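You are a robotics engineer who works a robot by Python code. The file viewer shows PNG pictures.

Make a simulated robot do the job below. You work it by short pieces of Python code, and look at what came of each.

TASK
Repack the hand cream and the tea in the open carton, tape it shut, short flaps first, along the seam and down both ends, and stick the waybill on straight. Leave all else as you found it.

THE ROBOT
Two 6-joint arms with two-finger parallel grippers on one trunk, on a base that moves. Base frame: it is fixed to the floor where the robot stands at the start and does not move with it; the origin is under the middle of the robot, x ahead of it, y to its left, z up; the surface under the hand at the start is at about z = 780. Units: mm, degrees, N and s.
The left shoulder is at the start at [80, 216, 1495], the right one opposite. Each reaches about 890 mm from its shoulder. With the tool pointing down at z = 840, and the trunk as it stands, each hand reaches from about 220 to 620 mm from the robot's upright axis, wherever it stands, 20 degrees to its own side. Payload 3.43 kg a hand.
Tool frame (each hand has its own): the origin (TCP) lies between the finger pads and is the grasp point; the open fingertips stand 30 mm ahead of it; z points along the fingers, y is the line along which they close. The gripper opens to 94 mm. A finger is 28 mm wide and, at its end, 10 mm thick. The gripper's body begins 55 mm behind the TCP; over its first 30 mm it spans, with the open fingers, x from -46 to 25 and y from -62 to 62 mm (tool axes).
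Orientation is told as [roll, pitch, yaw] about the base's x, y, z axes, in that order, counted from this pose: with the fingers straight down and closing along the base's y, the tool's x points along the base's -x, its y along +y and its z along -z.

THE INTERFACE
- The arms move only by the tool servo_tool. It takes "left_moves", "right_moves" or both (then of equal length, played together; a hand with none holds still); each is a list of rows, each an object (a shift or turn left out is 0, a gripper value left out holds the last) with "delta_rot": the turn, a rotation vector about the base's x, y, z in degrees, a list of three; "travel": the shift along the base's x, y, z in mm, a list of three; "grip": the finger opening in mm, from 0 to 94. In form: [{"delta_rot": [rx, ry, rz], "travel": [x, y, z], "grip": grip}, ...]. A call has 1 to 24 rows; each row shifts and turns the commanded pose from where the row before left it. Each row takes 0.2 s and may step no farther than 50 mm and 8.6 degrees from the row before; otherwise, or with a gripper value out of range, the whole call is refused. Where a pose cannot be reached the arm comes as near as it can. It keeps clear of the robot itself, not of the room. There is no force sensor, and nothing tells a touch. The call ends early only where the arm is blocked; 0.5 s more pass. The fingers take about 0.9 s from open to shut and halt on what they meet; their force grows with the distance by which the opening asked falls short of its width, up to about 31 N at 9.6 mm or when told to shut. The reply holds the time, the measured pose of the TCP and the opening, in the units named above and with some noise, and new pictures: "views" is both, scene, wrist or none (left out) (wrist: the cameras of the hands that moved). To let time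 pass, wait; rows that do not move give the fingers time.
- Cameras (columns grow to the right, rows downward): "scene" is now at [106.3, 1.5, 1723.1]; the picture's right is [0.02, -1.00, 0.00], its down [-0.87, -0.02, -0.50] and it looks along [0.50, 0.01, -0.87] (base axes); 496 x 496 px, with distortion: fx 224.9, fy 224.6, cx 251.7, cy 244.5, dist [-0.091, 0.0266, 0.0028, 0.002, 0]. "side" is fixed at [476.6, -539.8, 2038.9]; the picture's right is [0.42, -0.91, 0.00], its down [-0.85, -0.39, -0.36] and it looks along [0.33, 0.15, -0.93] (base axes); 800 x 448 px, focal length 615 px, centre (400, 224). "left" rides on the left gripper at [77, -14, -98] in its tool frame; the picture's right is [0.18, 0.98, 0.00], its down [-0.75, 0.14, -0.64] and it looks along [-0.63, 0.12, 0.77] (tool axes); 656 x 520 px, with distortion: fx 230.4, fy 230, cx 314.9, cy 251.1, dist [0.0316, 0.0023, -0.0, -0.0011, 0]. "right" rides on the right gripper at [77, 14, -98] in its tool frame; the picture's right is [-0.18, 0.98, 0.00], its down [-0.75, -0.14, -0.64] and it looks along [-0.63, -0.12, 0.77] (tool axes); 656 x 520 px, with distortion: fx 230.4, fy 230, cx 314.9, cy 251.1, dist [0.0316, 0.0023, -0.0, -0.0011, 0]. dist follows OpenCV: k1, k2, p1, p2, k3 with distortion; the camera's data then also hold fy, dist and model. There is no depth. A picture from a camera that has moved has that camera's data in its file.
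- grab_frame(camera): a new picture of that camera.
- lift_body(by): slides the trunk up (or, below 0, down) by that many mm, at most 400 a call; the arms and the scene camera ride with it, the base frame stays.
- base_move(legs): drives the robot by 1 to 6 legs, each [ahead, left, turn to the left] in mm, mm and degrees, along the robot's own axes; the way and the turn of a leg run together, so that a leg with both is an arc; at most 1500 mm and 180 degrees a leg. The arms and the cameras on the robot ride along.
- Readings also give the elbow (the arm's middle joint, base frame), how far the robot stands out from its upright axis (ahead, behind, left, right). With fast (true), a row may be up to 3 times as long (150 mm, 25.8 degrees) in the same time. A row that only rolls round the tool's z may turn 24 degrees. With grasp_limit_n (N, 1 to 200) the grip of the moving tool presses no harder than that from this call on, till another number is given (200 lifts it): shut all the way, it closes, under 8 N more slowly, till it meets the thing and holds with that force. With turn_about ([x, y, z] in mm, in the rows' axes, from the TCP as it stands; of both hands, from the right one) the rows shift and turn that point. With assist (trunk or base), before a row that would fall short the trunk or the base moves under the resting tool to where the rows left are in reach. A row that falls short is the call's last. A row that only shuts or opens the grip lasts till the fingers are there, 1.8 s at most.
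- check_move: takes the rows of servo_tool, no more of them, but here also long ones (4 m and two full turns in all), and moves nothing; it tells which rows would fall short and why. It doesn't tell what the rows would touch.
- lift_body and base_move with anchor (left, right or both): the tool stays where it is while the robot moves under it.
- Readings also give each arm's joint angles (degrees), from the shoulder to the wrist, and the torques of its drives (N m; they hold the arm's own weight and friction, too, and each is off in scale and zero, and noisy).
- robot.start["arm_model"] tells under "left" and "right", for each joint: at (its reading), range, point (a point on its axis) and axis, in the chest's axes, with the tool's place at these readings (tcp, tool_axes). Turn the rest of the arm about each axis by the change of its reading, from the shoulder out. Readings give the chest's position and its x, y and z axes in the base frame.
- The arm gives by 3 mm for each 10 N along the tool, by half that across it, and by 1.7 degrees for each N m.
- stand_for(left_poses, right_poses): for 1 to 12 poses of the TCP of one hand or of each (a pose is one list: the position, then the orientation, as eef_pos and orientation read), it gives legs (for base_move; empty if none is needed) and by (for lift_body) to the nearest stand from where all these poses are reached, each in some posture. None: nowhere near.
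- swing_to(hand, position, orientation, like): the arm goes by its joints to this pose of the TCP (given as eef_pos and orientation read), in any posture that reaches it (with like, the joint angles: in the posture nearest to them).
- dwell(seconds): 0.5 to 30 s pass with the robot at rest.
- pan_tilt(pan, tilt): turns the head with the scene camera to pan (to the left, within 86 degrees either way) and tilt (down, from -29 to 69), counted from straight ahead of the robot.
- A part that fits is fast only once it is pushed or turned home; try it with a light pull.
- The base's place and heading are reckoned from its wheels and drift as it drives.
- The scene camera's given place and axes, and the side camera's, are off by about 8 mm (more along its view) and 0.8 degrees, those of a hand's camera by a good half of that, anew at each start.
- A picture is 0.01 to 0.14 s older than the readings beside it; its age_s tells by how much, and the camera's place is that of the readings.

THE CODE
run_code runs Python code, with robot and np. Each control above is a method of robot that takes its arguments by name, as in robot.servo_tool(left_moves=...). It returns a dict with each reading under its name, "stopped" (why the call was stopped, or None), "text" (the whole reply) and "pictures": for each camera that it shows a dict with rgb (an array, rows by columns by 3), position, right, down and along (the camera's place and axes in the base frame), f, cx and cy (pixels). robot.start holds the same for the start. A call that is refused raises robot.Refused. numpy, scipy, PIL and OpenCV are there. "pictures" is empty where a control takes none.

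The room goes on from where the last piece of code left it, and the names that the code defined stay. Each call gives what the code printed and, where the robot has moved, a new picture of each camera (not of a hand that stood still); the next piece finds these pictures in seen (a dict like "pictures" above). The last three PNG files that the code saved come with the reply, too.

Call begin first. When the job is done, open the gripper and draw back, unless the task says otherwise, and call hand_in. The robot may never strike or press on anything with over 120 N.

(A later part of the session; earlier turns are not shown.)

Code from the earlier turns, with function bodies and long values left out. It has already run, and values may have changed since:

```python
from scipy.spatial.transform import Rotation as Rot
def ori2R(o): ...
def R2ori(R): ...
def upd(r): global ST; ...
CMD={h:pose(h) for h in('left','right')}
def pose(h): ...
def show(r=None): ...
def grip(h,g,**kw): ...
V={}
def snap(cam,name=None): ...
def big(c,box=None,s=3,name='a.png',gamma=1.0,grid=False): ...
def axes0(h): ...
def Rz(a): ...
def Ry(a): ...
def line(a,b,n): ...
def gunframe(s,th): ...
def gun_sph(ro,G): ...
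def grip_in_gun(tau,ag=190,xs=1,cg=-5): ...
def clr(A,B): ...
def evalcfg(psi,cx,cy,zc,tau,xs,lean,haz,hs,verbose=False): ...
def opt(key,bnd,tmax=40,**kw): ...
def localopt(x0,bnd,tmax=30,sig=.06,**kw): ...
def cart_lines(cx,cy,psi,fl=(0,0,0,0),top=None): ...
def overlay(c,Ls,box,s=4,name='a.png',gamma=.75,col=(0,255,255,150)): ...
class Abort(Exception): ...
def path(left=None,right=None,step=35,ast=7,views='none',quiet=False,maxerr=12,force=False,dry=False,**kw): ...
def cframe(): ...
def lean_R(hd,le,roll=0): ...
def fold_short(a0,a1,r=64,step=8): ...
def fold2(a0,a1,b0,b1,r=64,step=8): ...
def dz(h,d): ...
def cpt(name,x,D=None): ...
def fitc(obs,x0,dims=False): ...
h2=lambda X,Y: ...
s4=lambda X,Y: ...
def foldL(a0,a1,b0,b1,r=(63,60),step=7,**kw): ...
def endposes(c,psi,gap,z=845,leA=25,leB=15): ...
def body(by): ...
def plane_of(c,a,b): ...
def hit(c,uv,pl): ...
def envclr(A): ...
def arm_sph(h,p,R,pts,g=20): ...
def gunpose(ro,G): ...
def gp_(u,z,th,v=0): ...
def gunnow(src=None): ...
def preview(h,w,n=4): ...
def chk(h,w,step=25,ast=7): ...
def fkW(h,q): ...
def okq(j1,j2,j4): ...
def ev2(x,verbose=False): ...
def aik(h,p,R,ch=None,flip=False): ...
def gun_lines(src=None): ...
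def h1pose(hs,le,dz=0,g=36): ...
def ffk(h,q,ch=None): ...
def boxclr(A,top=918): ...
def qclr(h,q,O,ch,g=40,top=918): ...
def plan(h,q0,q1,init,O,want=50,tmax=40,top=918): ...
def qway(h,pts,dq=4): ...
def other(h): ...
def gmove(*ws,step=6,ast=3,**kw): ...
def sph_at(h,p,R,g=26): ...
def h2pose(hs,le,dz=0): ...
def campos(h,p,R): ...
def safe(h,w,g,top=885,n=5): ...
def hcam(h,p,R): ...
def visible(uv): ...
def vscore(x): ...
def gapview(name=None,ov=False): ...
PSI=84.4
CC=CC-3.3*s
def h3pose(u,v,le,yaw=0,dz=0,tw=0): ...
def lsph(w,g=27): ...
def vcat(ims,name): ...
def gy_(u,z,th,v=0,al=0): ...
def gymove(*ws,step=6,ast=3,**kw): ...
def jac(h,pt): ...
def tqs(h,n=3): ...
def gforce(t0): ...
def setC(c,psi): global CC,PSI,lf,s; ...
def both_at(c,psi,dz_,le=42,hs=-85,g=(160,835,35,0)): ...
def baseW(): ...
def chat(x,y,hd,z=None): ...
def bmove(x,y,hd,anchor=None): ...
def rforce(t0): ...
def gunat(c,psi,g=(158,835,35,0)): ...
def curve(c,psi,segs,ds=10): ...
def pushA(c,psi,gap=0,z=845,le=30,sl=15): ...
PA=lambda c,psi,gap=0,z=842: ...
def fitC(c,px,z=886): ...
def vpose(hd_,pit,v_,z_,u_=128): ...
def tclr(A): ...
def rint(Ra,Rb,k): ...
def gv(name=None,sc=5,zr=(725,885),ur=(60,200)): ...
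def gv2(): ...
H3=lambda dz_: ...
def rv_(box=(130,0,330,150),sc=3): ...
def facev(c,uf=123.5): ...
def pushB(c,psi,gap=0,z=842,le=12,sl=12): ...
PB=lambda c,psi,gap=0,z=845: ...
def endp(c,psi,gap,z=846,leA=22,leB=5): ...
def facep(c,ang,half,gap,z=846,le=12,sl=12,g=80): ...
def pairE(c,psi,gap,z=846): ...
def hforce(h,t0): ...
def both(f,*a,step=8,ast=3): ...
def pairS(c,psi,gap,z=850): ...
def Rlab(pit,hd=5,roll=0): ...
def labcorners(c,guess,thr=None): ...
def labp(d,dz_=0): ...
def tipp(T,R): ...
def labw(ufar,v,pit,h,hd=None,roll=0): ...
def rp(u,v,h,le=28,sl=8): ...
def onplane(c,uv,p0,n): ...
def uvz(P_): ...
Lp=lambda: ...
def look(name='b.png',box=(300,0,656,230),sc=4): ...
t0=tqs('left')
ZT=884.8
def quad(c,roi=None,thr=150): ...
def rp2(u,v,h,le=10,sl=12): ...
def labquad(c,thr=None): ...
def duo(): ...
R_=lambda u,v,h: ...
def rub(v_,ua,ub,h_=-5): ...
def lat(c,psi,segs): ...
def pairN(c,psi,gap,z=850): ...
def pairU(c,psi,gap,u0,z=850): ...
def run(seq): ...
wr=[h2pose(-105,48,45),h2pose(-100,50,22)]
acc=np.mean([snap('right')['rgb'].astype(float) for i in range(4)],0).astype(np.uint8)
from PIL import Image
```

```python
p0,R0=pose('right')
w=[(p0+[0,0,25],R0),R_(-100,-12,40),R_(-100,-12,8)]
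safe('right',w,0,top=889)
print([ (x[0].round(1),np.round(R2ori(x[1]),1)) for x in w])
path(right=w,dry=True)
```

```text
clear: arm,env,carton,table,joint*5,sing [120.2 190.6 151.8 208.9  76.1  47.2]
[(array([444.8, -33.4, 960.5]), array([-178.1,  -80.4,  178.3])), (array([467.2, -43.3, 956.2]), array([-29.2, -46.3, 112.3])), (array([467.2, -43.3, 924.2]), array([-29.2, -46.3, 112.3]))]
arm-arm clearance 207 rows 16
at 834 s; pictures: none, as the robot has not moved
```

```python
path(right=w)
robot.dwell(seconds=0.5)
t0=tqs('right')
for h in (2,-1,-3,-5):
    path(right=[R_(-100,-12,h)],step=4); f=hforce('right',t0); print(h,f, (pose('right')[0]-CMD['right'][0]).round(1))
    if f[2]>6 or np.linalg.norm(f)>8: break
big(snap('right'),s=2,name='a.png')
path(right=[R_(-100,-12,10)],step=8)
```

```text
right err [ 0.3 -2.6  0. ] 49.7
clock: 837.7
left_eef_pos: [395.5, 96.3, 1009.3]
left_orientation: [45.0, 0.1, -62.4]
left_opening: 80.3
left_joint angles: [12.8, -19.7, 0.0, 138.6, 5.8, -74.2, -97.3]
left_joint torques: [0.54, 3.18, -1.04, 7.72, 0.01, 0.75, 0.05]
left_elbow: [26.5, -144.5, 1032.1]
right_eef_pos: [575.8, -159.8, 924.2]
right_orientation: [-20.5, -0.4, 112.8]
right_opening: 0.3
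right_joint angles: [-27.9, 7.3, 0.0, 104.7, -9.1, -93.4, -64.3]
right_joint torques: [0.56, 11.87, 0.71, 6.63, -0.23, 0.14, -0.16]
right_elbow: [317.5, -425.3, 1034.7]
right joints allow a turn about the tool's z of: [230.0, -100.0]
trunk travel left (down, up): [-718.0, 122.0]
robot x, y, heading: [106.2, -323.7, 22.9]
stands out: [523.0, 366.0, 376.0, 376.0]
chest position: [105.7, -322.8, 1387.4]
chest axes: [[0.9224, 0.3863, -0.0001], [-0.3863, 0.9224, 0.0002], [0.0002, -0.0001, 1.0]]
head pan, tilt: [1.0, 60.0]
Traceback (most recent call last):
  File "code192", line 1, in <module>
    path(right=w)
    ~~~~^^^^^^^^^
  File "code31", line 43, in path
    print(r['text']); raise Abort('fell short or stopped')
                      ^^^^^^^^^^^^^^^^^^^^^^^^^^^^^^^^^^^^
Abort: fell short or stopped
at 838 s; pictures: scene, right, side
```

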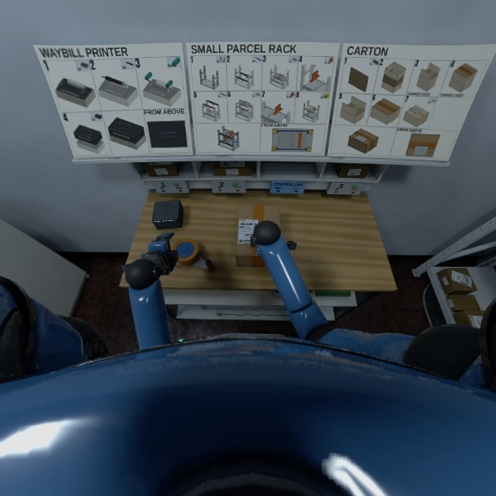

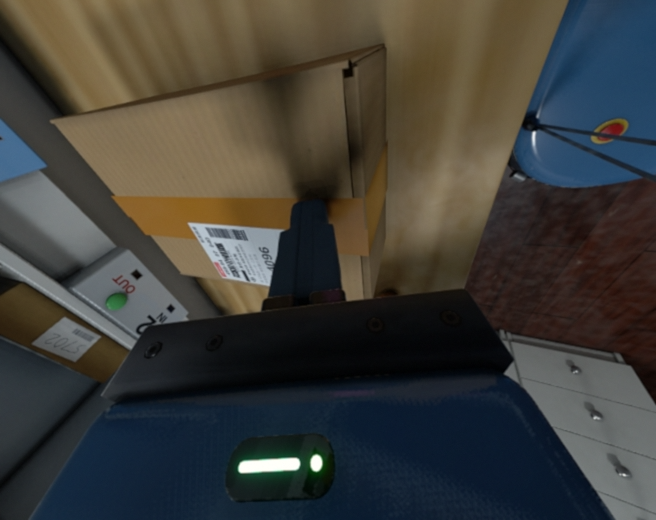

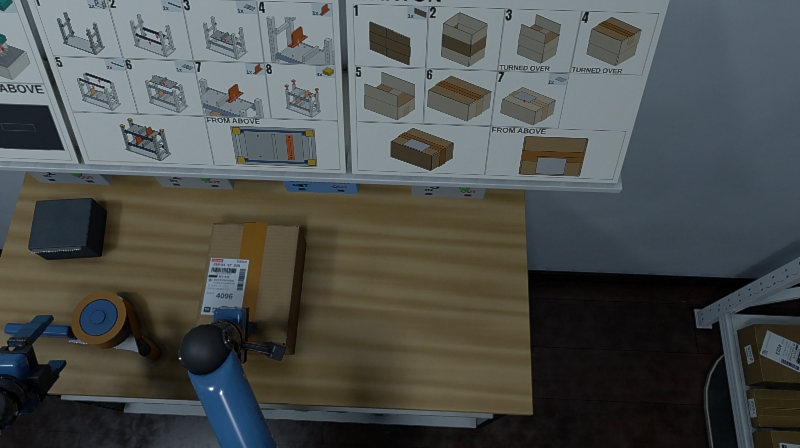

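```python
R0=np.diag([-1.,1.,-1.])
upd(robot.grab_frame(camera='side'))
p,R=pose('right'); tgt=R_(-100,-12,8)
print(p,R2ori(R),tgt[0],R2ori(tgt[1]),np.degrees(Rot.from_matrix(R@tgt[1].T).magnitude()))
print(R2ori(pose('left')[1]),R2ori(CMD['left'][1]))
```

```text
[467.5 -45.9 924.2] [-20.5  -0.4  89.9] [467.2 -43.3 924.2] [-20.   -0.5  90.2] 0.564878719402078
[ 45.    0.1 -85.3] [ 45.  -0. -85.]
at 838 s; pictures: none, as the robot has not moved
```

```python
CMD['right']=(tgt[0].copy(),tgt[1].copy())
robot.dwell(seconds=0.5)
t0=tqs('right')
for hh in (2,-1,-3,-5):
    path(right=[R_(-100,-10,hh)],step=4); f_=hforce('right',t0); print(hh,f_, (pose('right')[0]-CMD['right'][0]).round(1))
    if f_[2]>6 or np.linalg.norm(f_)>8: break
big(snap('right'),s=2,name='a.png')
path(right=[R_(-100,-10,10)],step=8)
```

```text
2 [-1.1 -0.1  2. ] [-0.  -2.  -1.4]
-1 [-1.2 -0.   4.2] [ 1.6 -0.4  0.6]
-3 [ 1.5 -0.5  5.5] [ 1.5 -0.4  2.3]
-5 [ 1.5 -2.4 10.4] [-0.8 -0.5  3.3]
at 841 s; pictures: scene, right, side, a.png
```

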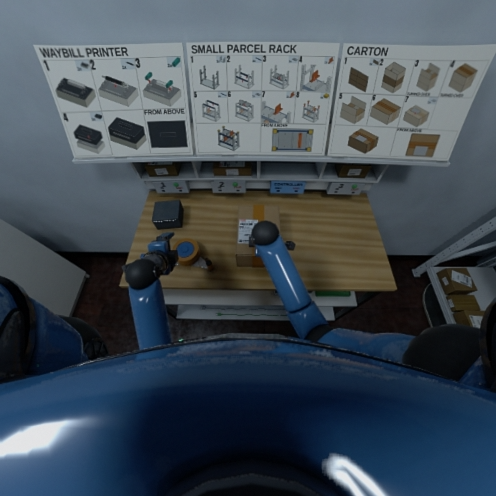

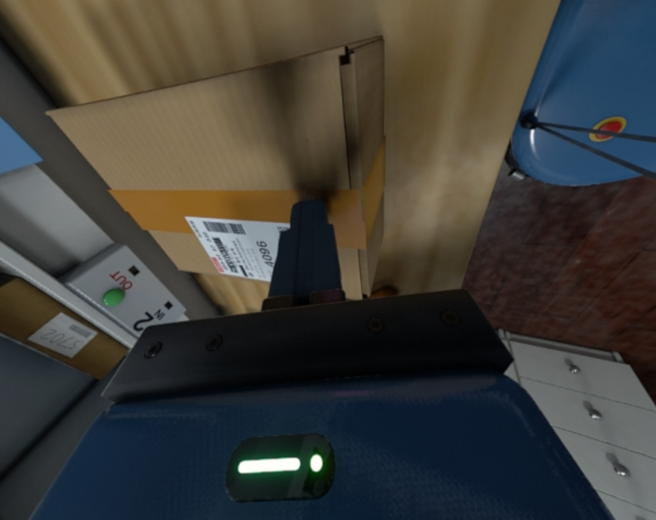

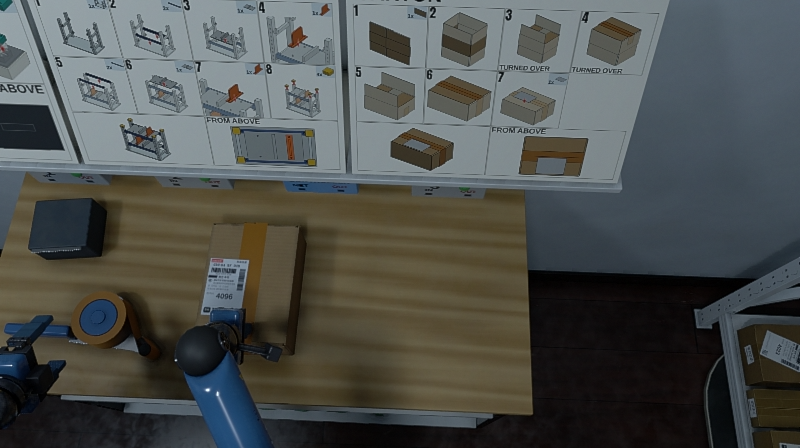

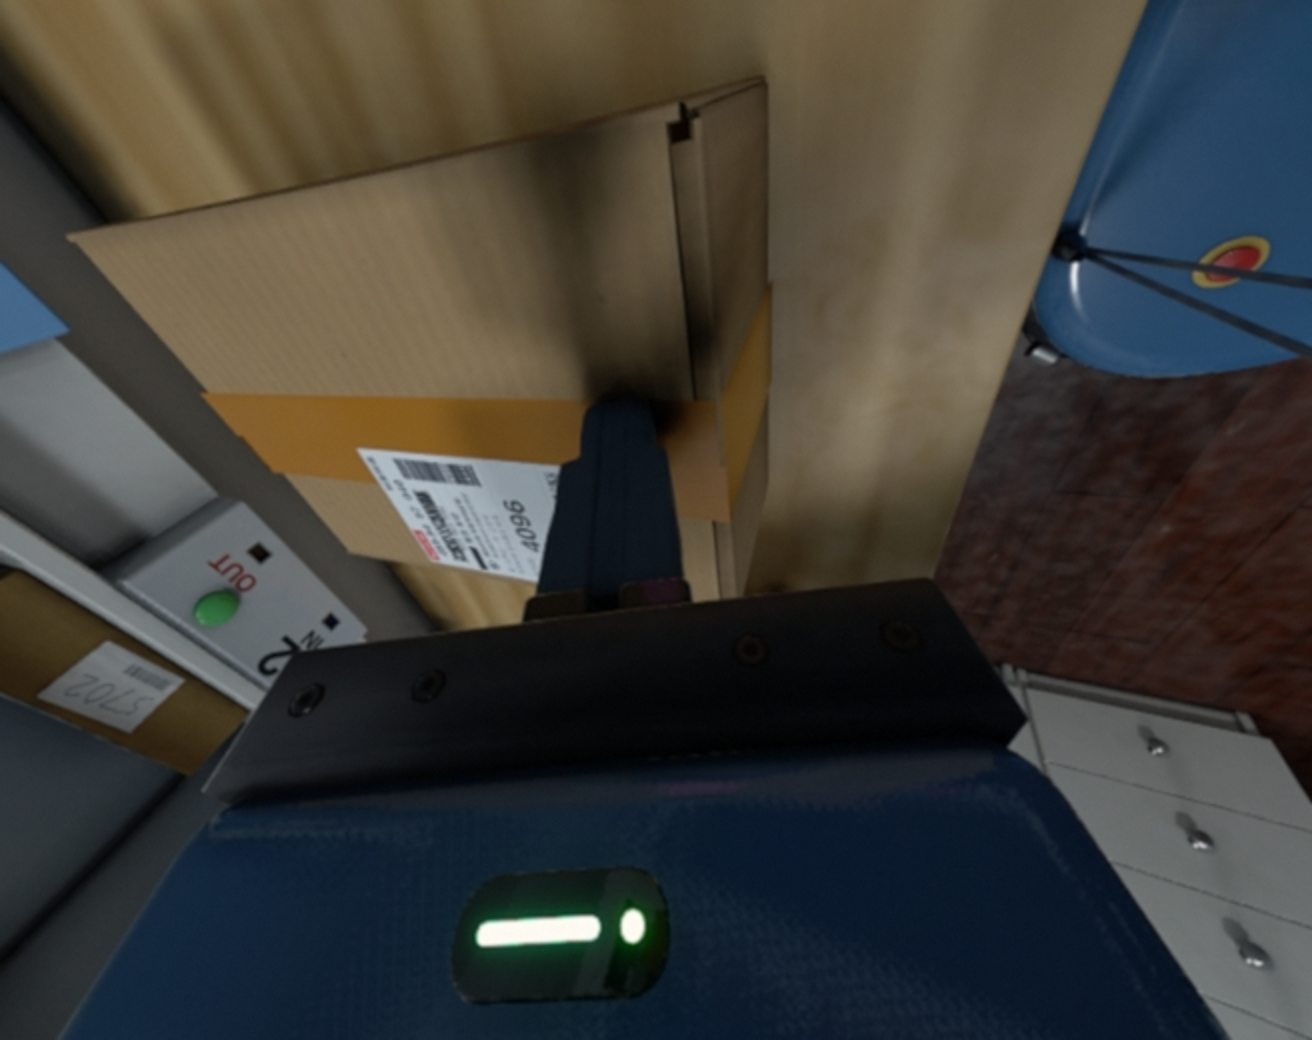

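```python
for uu in range(-80,101,20):
    ww=[R_(uu,-11,8),R_(uu,-11,-4),R_(uu,-11,8)]
    mm=safe('right',ww,0,top=889,n=2)
    if mm.min()<15: print('stop at',uu); break
    path(right=ww[:1],step=15); path(right=ww[1:2],step=6,quiet=True); ff=hforce('right',t0); print(uu,ff,(pose('right')[0]-CMD['right'][0]).round(1)); path(right=ww[2:],step=8,quiet=True)
show()
```

```text
clear: arm,env,carton,table,joint*5,sing [218.9 162.3  -8.2  98.3 107.5 242.3]
stop at -80
left [ 400.6  260.4 1009.4] [ 45.1   0.1 -85.2] open 80.3 q [ 12.8 -19.7   0.  138.6   5.8 -74.2 -97.3] dev [ 0.6  0.4 -0.6]
right [466.2 -40.6 927.1] [-20.4  -0.3  90.2] open 0.3 q [-28.6   7.4   0.  104.9  -9.3 -94.  -63.7] dev [-0.9  0.7  0.9]
chest [ -27.7  -14.2 1387.3] t 840.9 stopped None
at 841 s; pictures: none, as the robot has not moved
```

```python
for uu in range(-80,101,20):
    ww=[R_(uu,-11,8),R_(uu,-11,-4),R_(uu,-11,8)]
    mm=safe('right',ww,0,top=889,n=2)
    if np.delete(mm,2).min()<20 or mm[2]<-12: print('stop at',uu); break
    path(right=ww[:1],step=15); path(right=ww[1:2],step=6,quiet=True); ff=hforce('right',t0); print(uu,ff,(pose('right')[0]-CMD['right'][0]).round(1)); path(right=ww[2:],step=8,quiet=True)
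show()
```

```text
clear: arm,env,carton,table,joint*5,sing [218.9 162.3  -8.2  98.3 107.5 242.3]
-80 [ 1.2 -2.   6.7] [1.  0.3 3.2]
clear: arm,env,carton,table,joint*5,sing [224.1 146.4  -8.2  98.3 113.  239.4]
-60 [-0.5 -2.2  5.2] [ 0.9 -0.1  3.3]
clear: arm,env,carton,table,joint*5,sing [230.1 131.5  -8.3  98.2 118.9 235.6]
-40 [1.  1.3 5.8] [0.5 1.6 2.1]
clear: arm,env,carton,table,joint*5,sing [237.2 117.7  -8.2  98.3 125.4 231.5]
-20 [-1.8 -1.2  3.8] [0.9 0.4 3.8]
clear: arm,env,carton,table,joint*5,sing [243.  105.6  -8.3  98.2 133.2 226.6]
0 [ 2.2 -0.5  0.4] [ 0.5 -0.1  4. ]
clear: arm,env,carton,table,joint*5,sing [249.1  86.2  -8.3  98.2 141.1 221.5]
20 [ 0.7 -0.2  0.6] [-0.7  0.6  2.5]
clear: arm,env,carton,table,joint*5,sing [255.   66.3  -8.3  98.2 151.4 214.9]
40 [ 0.9 -0.3 -1.4] [0.3 1.6 4.1]
clear: arm,env,carton,table,joint*5,sing [260.2  46.4  -8.2  98.3 163.8 206.9]
60 [ 1.2  0.8 -2.6] [-1.1  1.7  3.8]
clear: arm,env,carton,table,joint*5,sing [265.5  26.4  -8.2  98.3 174.  200. ]
80 [ 1.3 -0.3 -2.1] [0.3 1.4 3.2]
clear: arm,env,carton,table,joint*5,sing [270.6   6.7  -8.2  98.3 154.2 189.1]
stop at 100
left [ 400.2  260.  1009.3] [ 45.2   0.1 -85.3] open 80.3 q [ 12.8 -19.7   0.  138.6   5.8 -74.2 -97.3] dev [ 0.2 -0.  -0.7]
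right [647.7 -41.9 923.6] [-20.5  -0.4  90.2] open 0.3 q [-19.6  34.7   0.   62.9  -6.5 -78.2 -70.3] dev [ 0.5  0.4 -0.6]
chest [ -28.3  -13.2 1387.3] t 861.2 stopped None
at 861 s; pictures: scene, right, side
```

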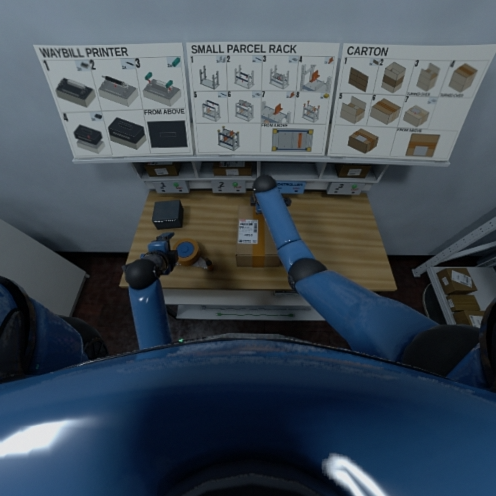

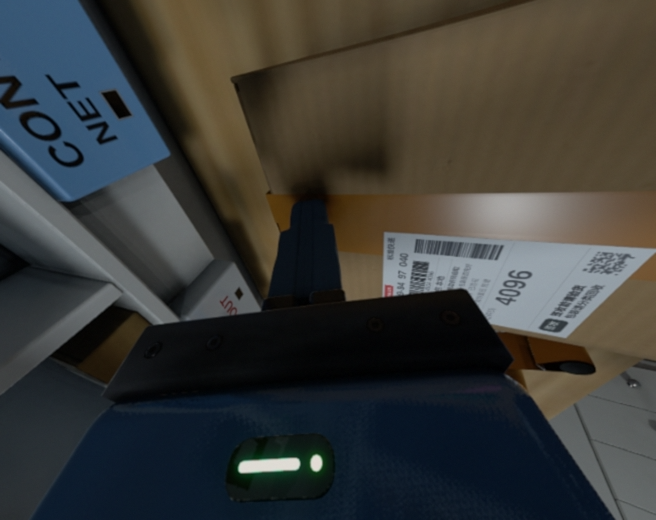

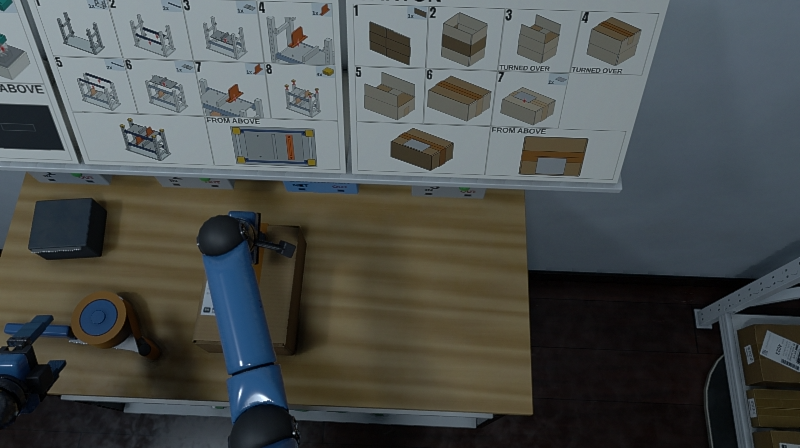

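```python
ww=[R_(60,-11,20),R_(-100,-11,50),h2pose(-110,50,40)]
mm=safe('right',ww,0,top=889)
assert np.delete(mm,2).min()>15 and mm[2]>0
path(right=ww)
cc_=snap('right'); big(cc_,s=2,name='a.png'); 
```

```text
clear: arm,env,carton,table,joint*5,sing [182.1  30.2   6.2 112.7  69.4 178.5]
at 866 s; pictures: scene, right, side, a.png
```

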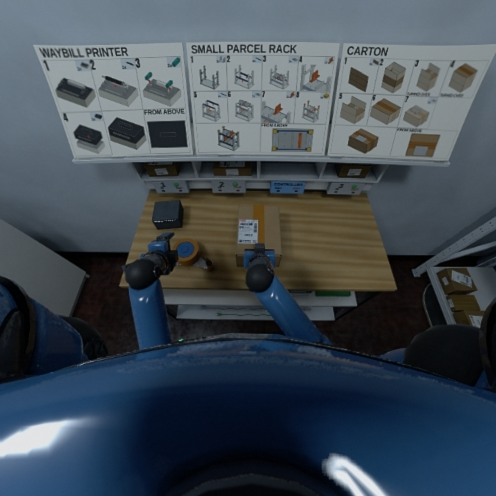

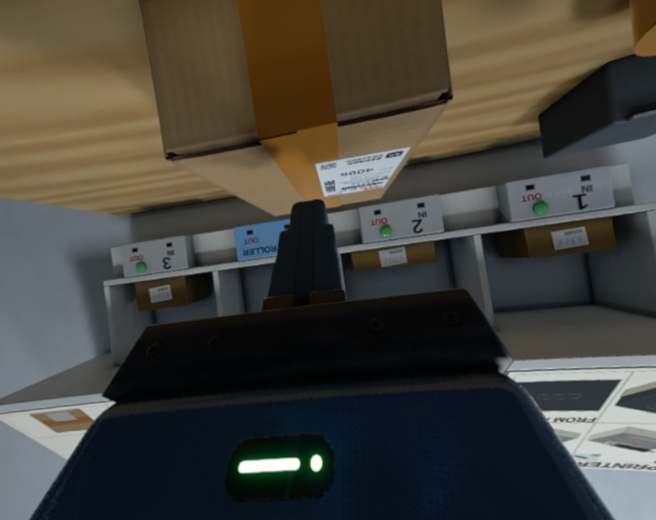

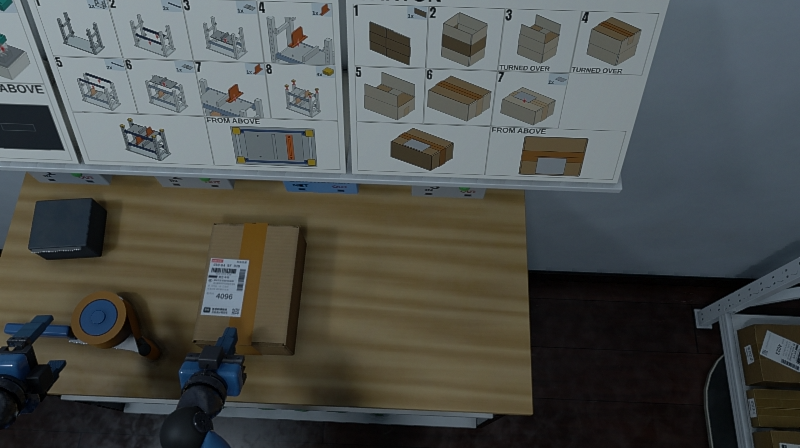

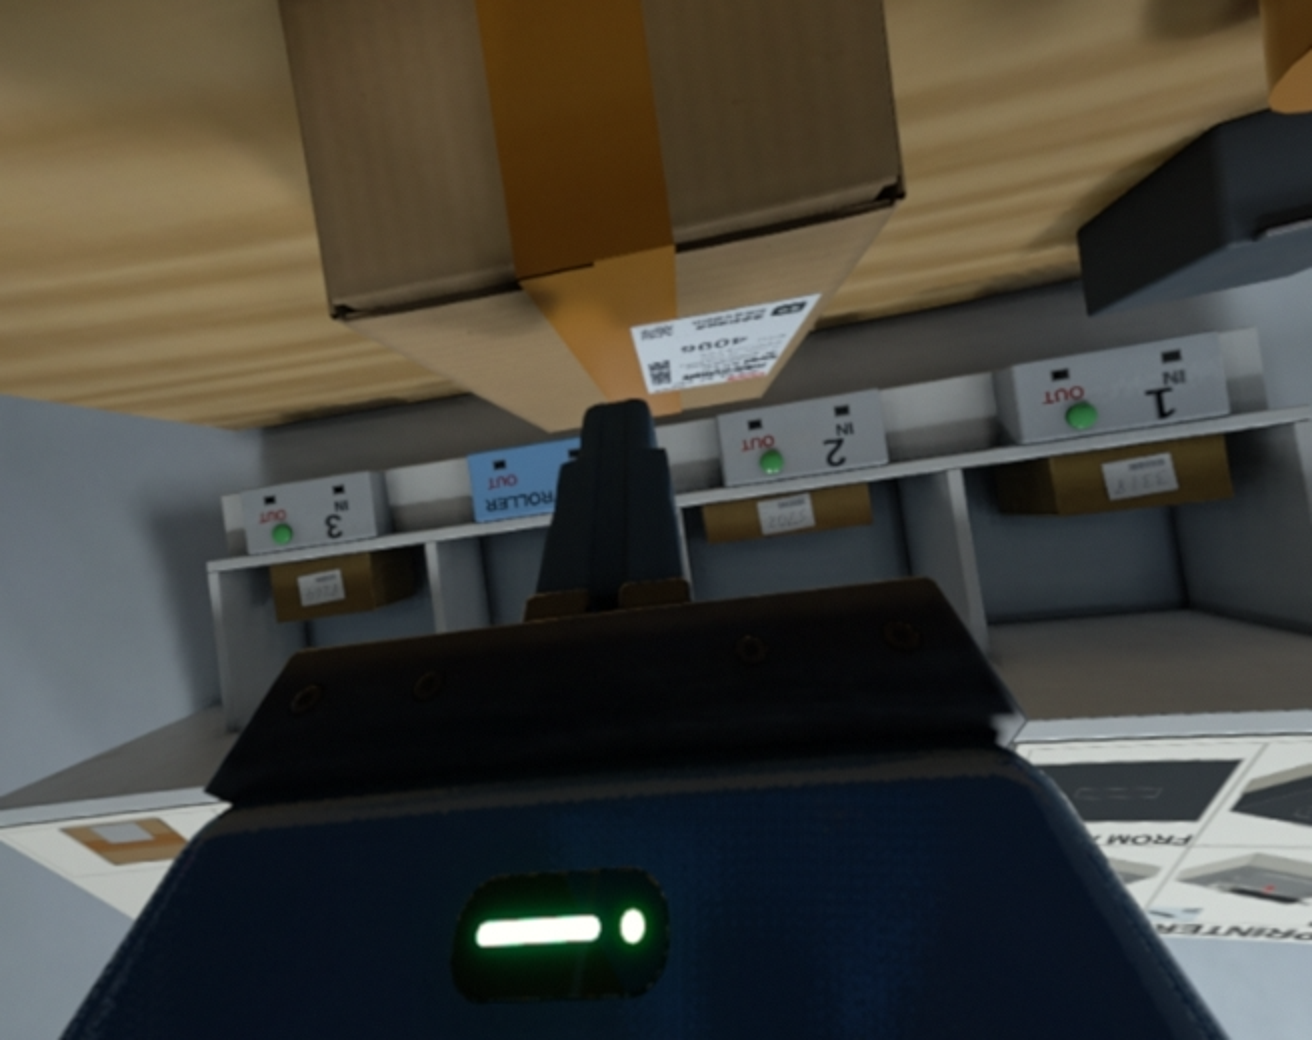

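```python
pp,RR=CMD['right']
ww=[(pp+[0,-5,45],RR),(np.array([420,-260,1010.]),ori2R([0,-30,0]))]
mm=safe('right',ww,80,top=889)
assert mm.min()>10
path(right=ww); grip('right',85)
upd(robot.dwell(seconds=6)); show()
sc=snap('side'); big(sc,box=(0,150,560,430),s=3,name='a.png',gamma=0.8)
big(snap('scene'),box=(100,140,420,340),s=4,name='b.png',gamma=0.8)
print([k for k in V][:12])
st=robot.start['pictures']['side']['rgb']; big(st,box=(0,150,560,430),s=3,name='c.png',gamma=0.8)
```

```text
clear: arm,env,carton,table,joint*5,sing [180.3 219.   50.7 157.2  60.9 182.5]
left [ 400.3  259.9 1009.1] [ 45.2   0.1 -85.3] open 80.3 q [ 12.8 -19.7   0.  138.6   5.8 -74.2 -97.3] dev [ 0.3 -0.1 -0.9]
right [ 421.8 -259.4 1008.6] [ -0.3 -29.6  -0.3] open 84.7 q [  5.9  -6.3   0.  134.1   2.6 -98.3  -4.7] dev [ 1.8  0.6 -1.4]
chest [ -27.5  -12.9 1387.6] t 875.1 stopped None
['L1', 'R1', 'C1', 'S1', 'L2', 'L3', 'L4', 'L5', 'L6', 'L7', 'R2', 'L8']
at 875 s; pictures: scene, right, side, a.png, b.png, c.png
```

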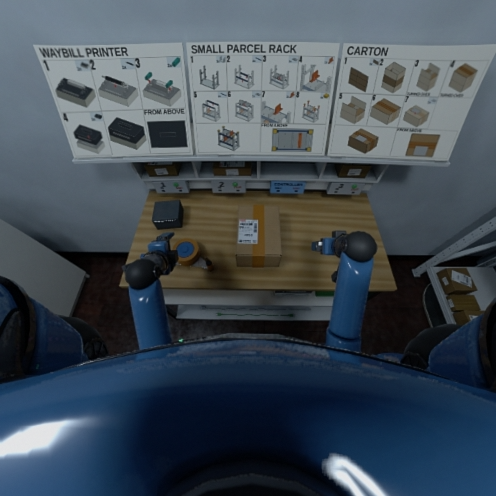

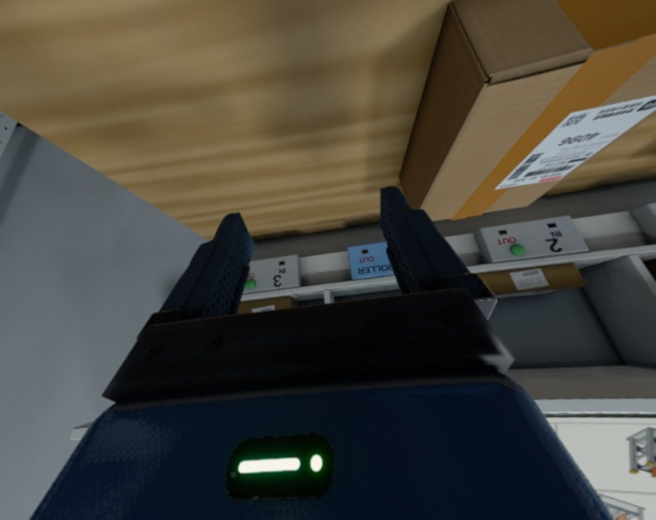

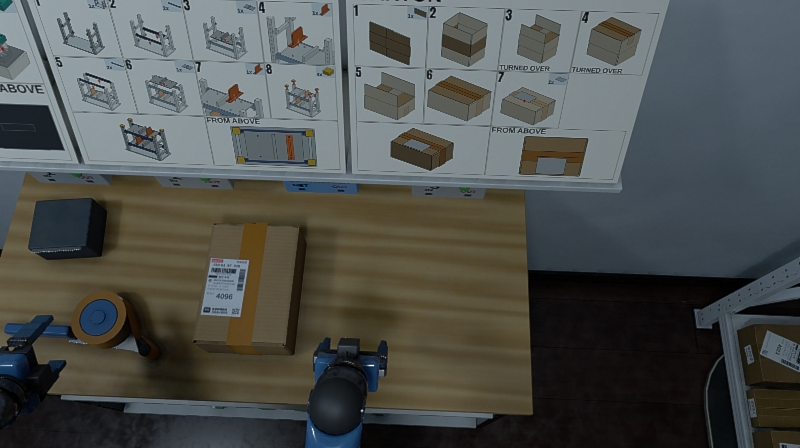

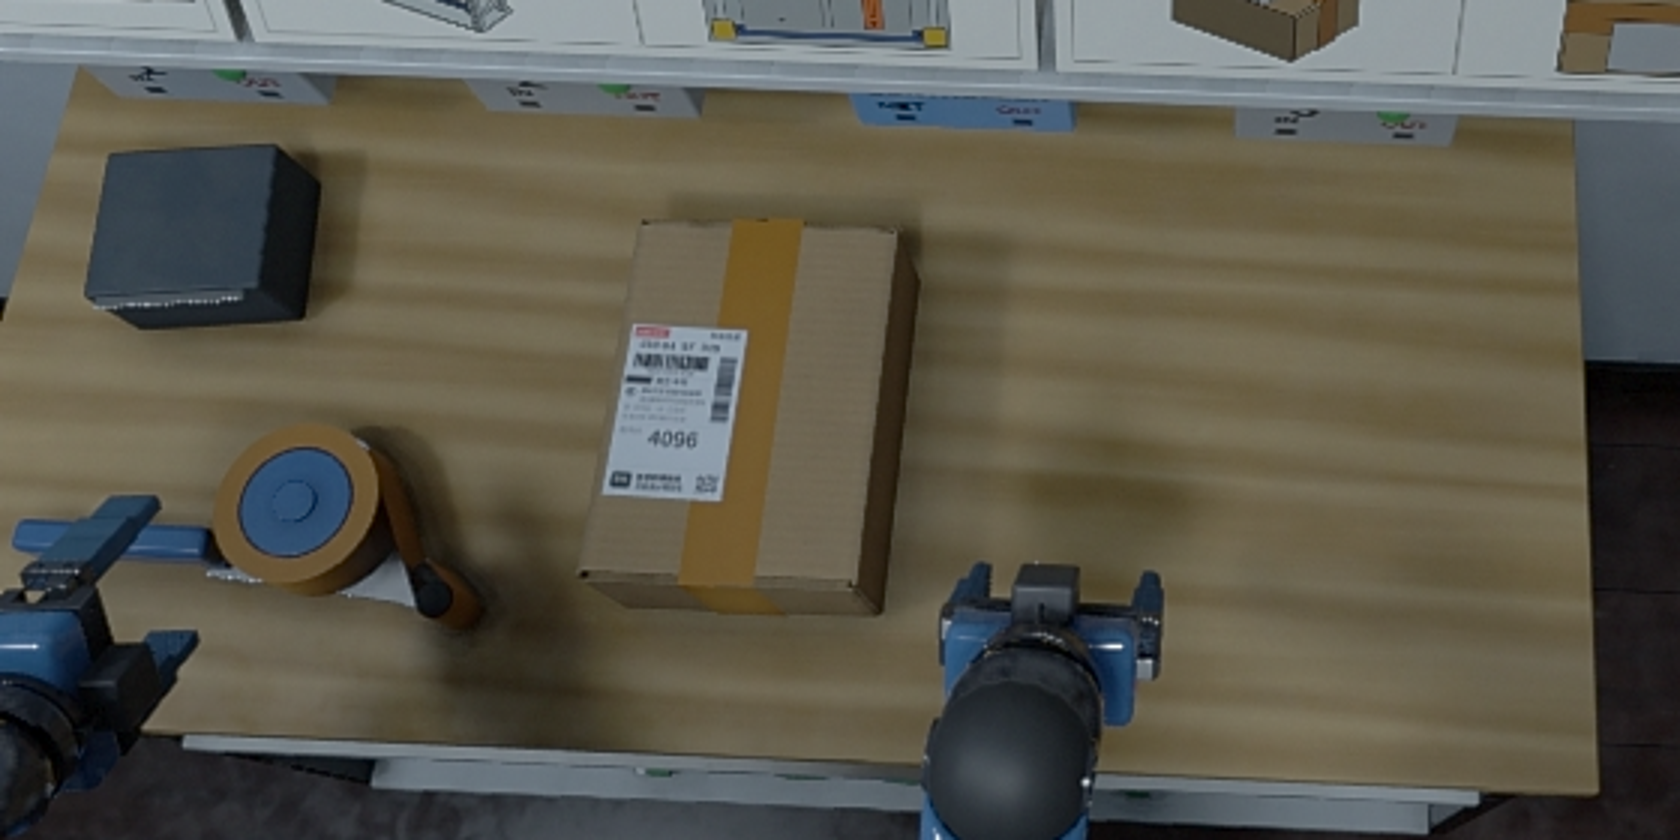

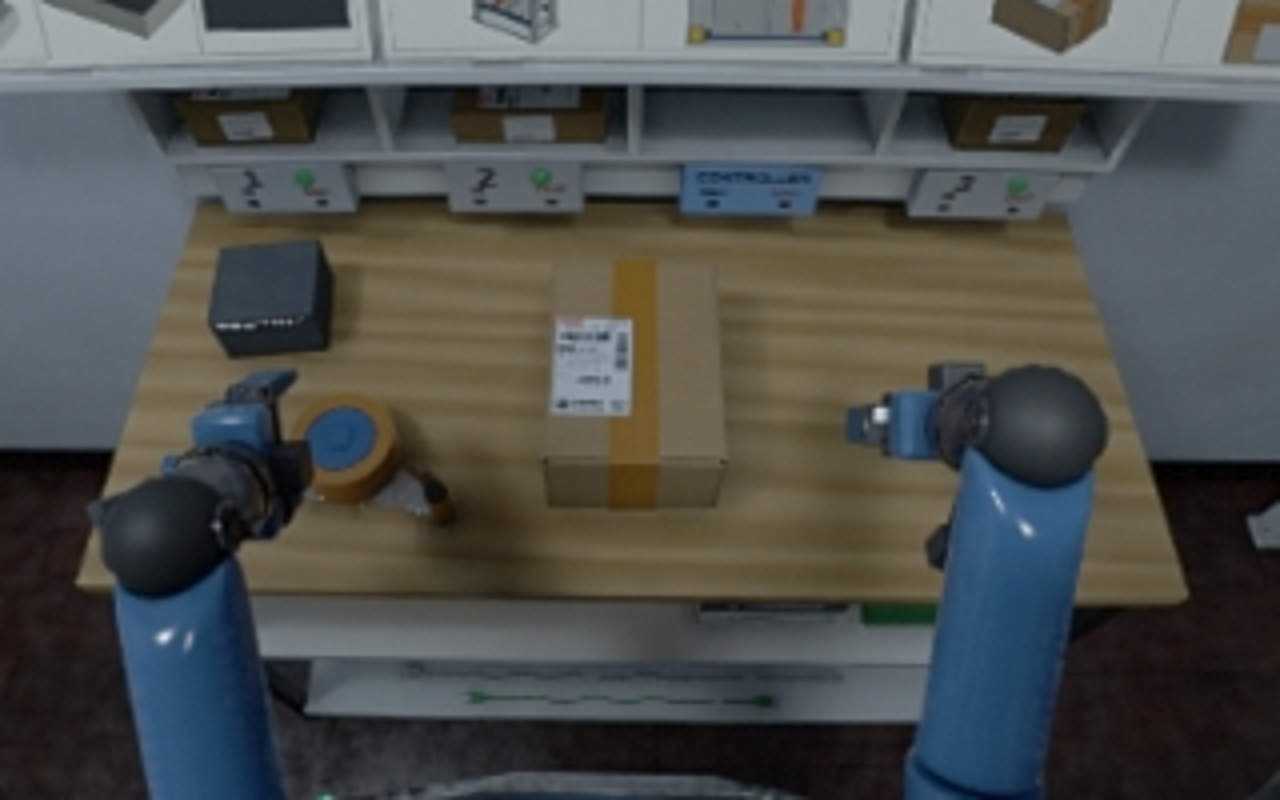

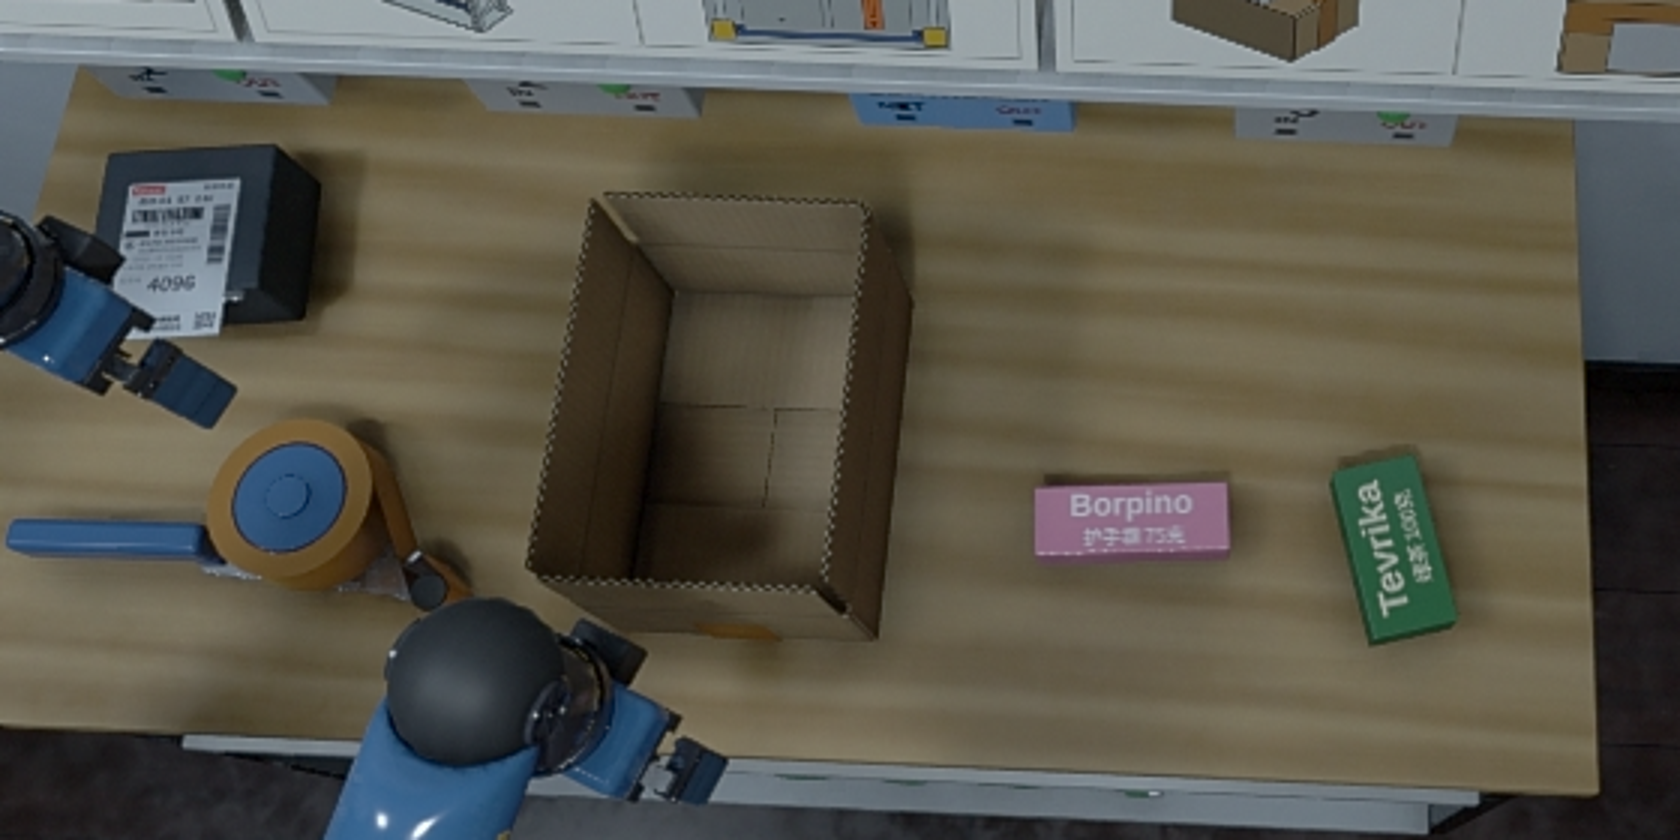

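Request:
hand_in()

```text
Handed in.
```

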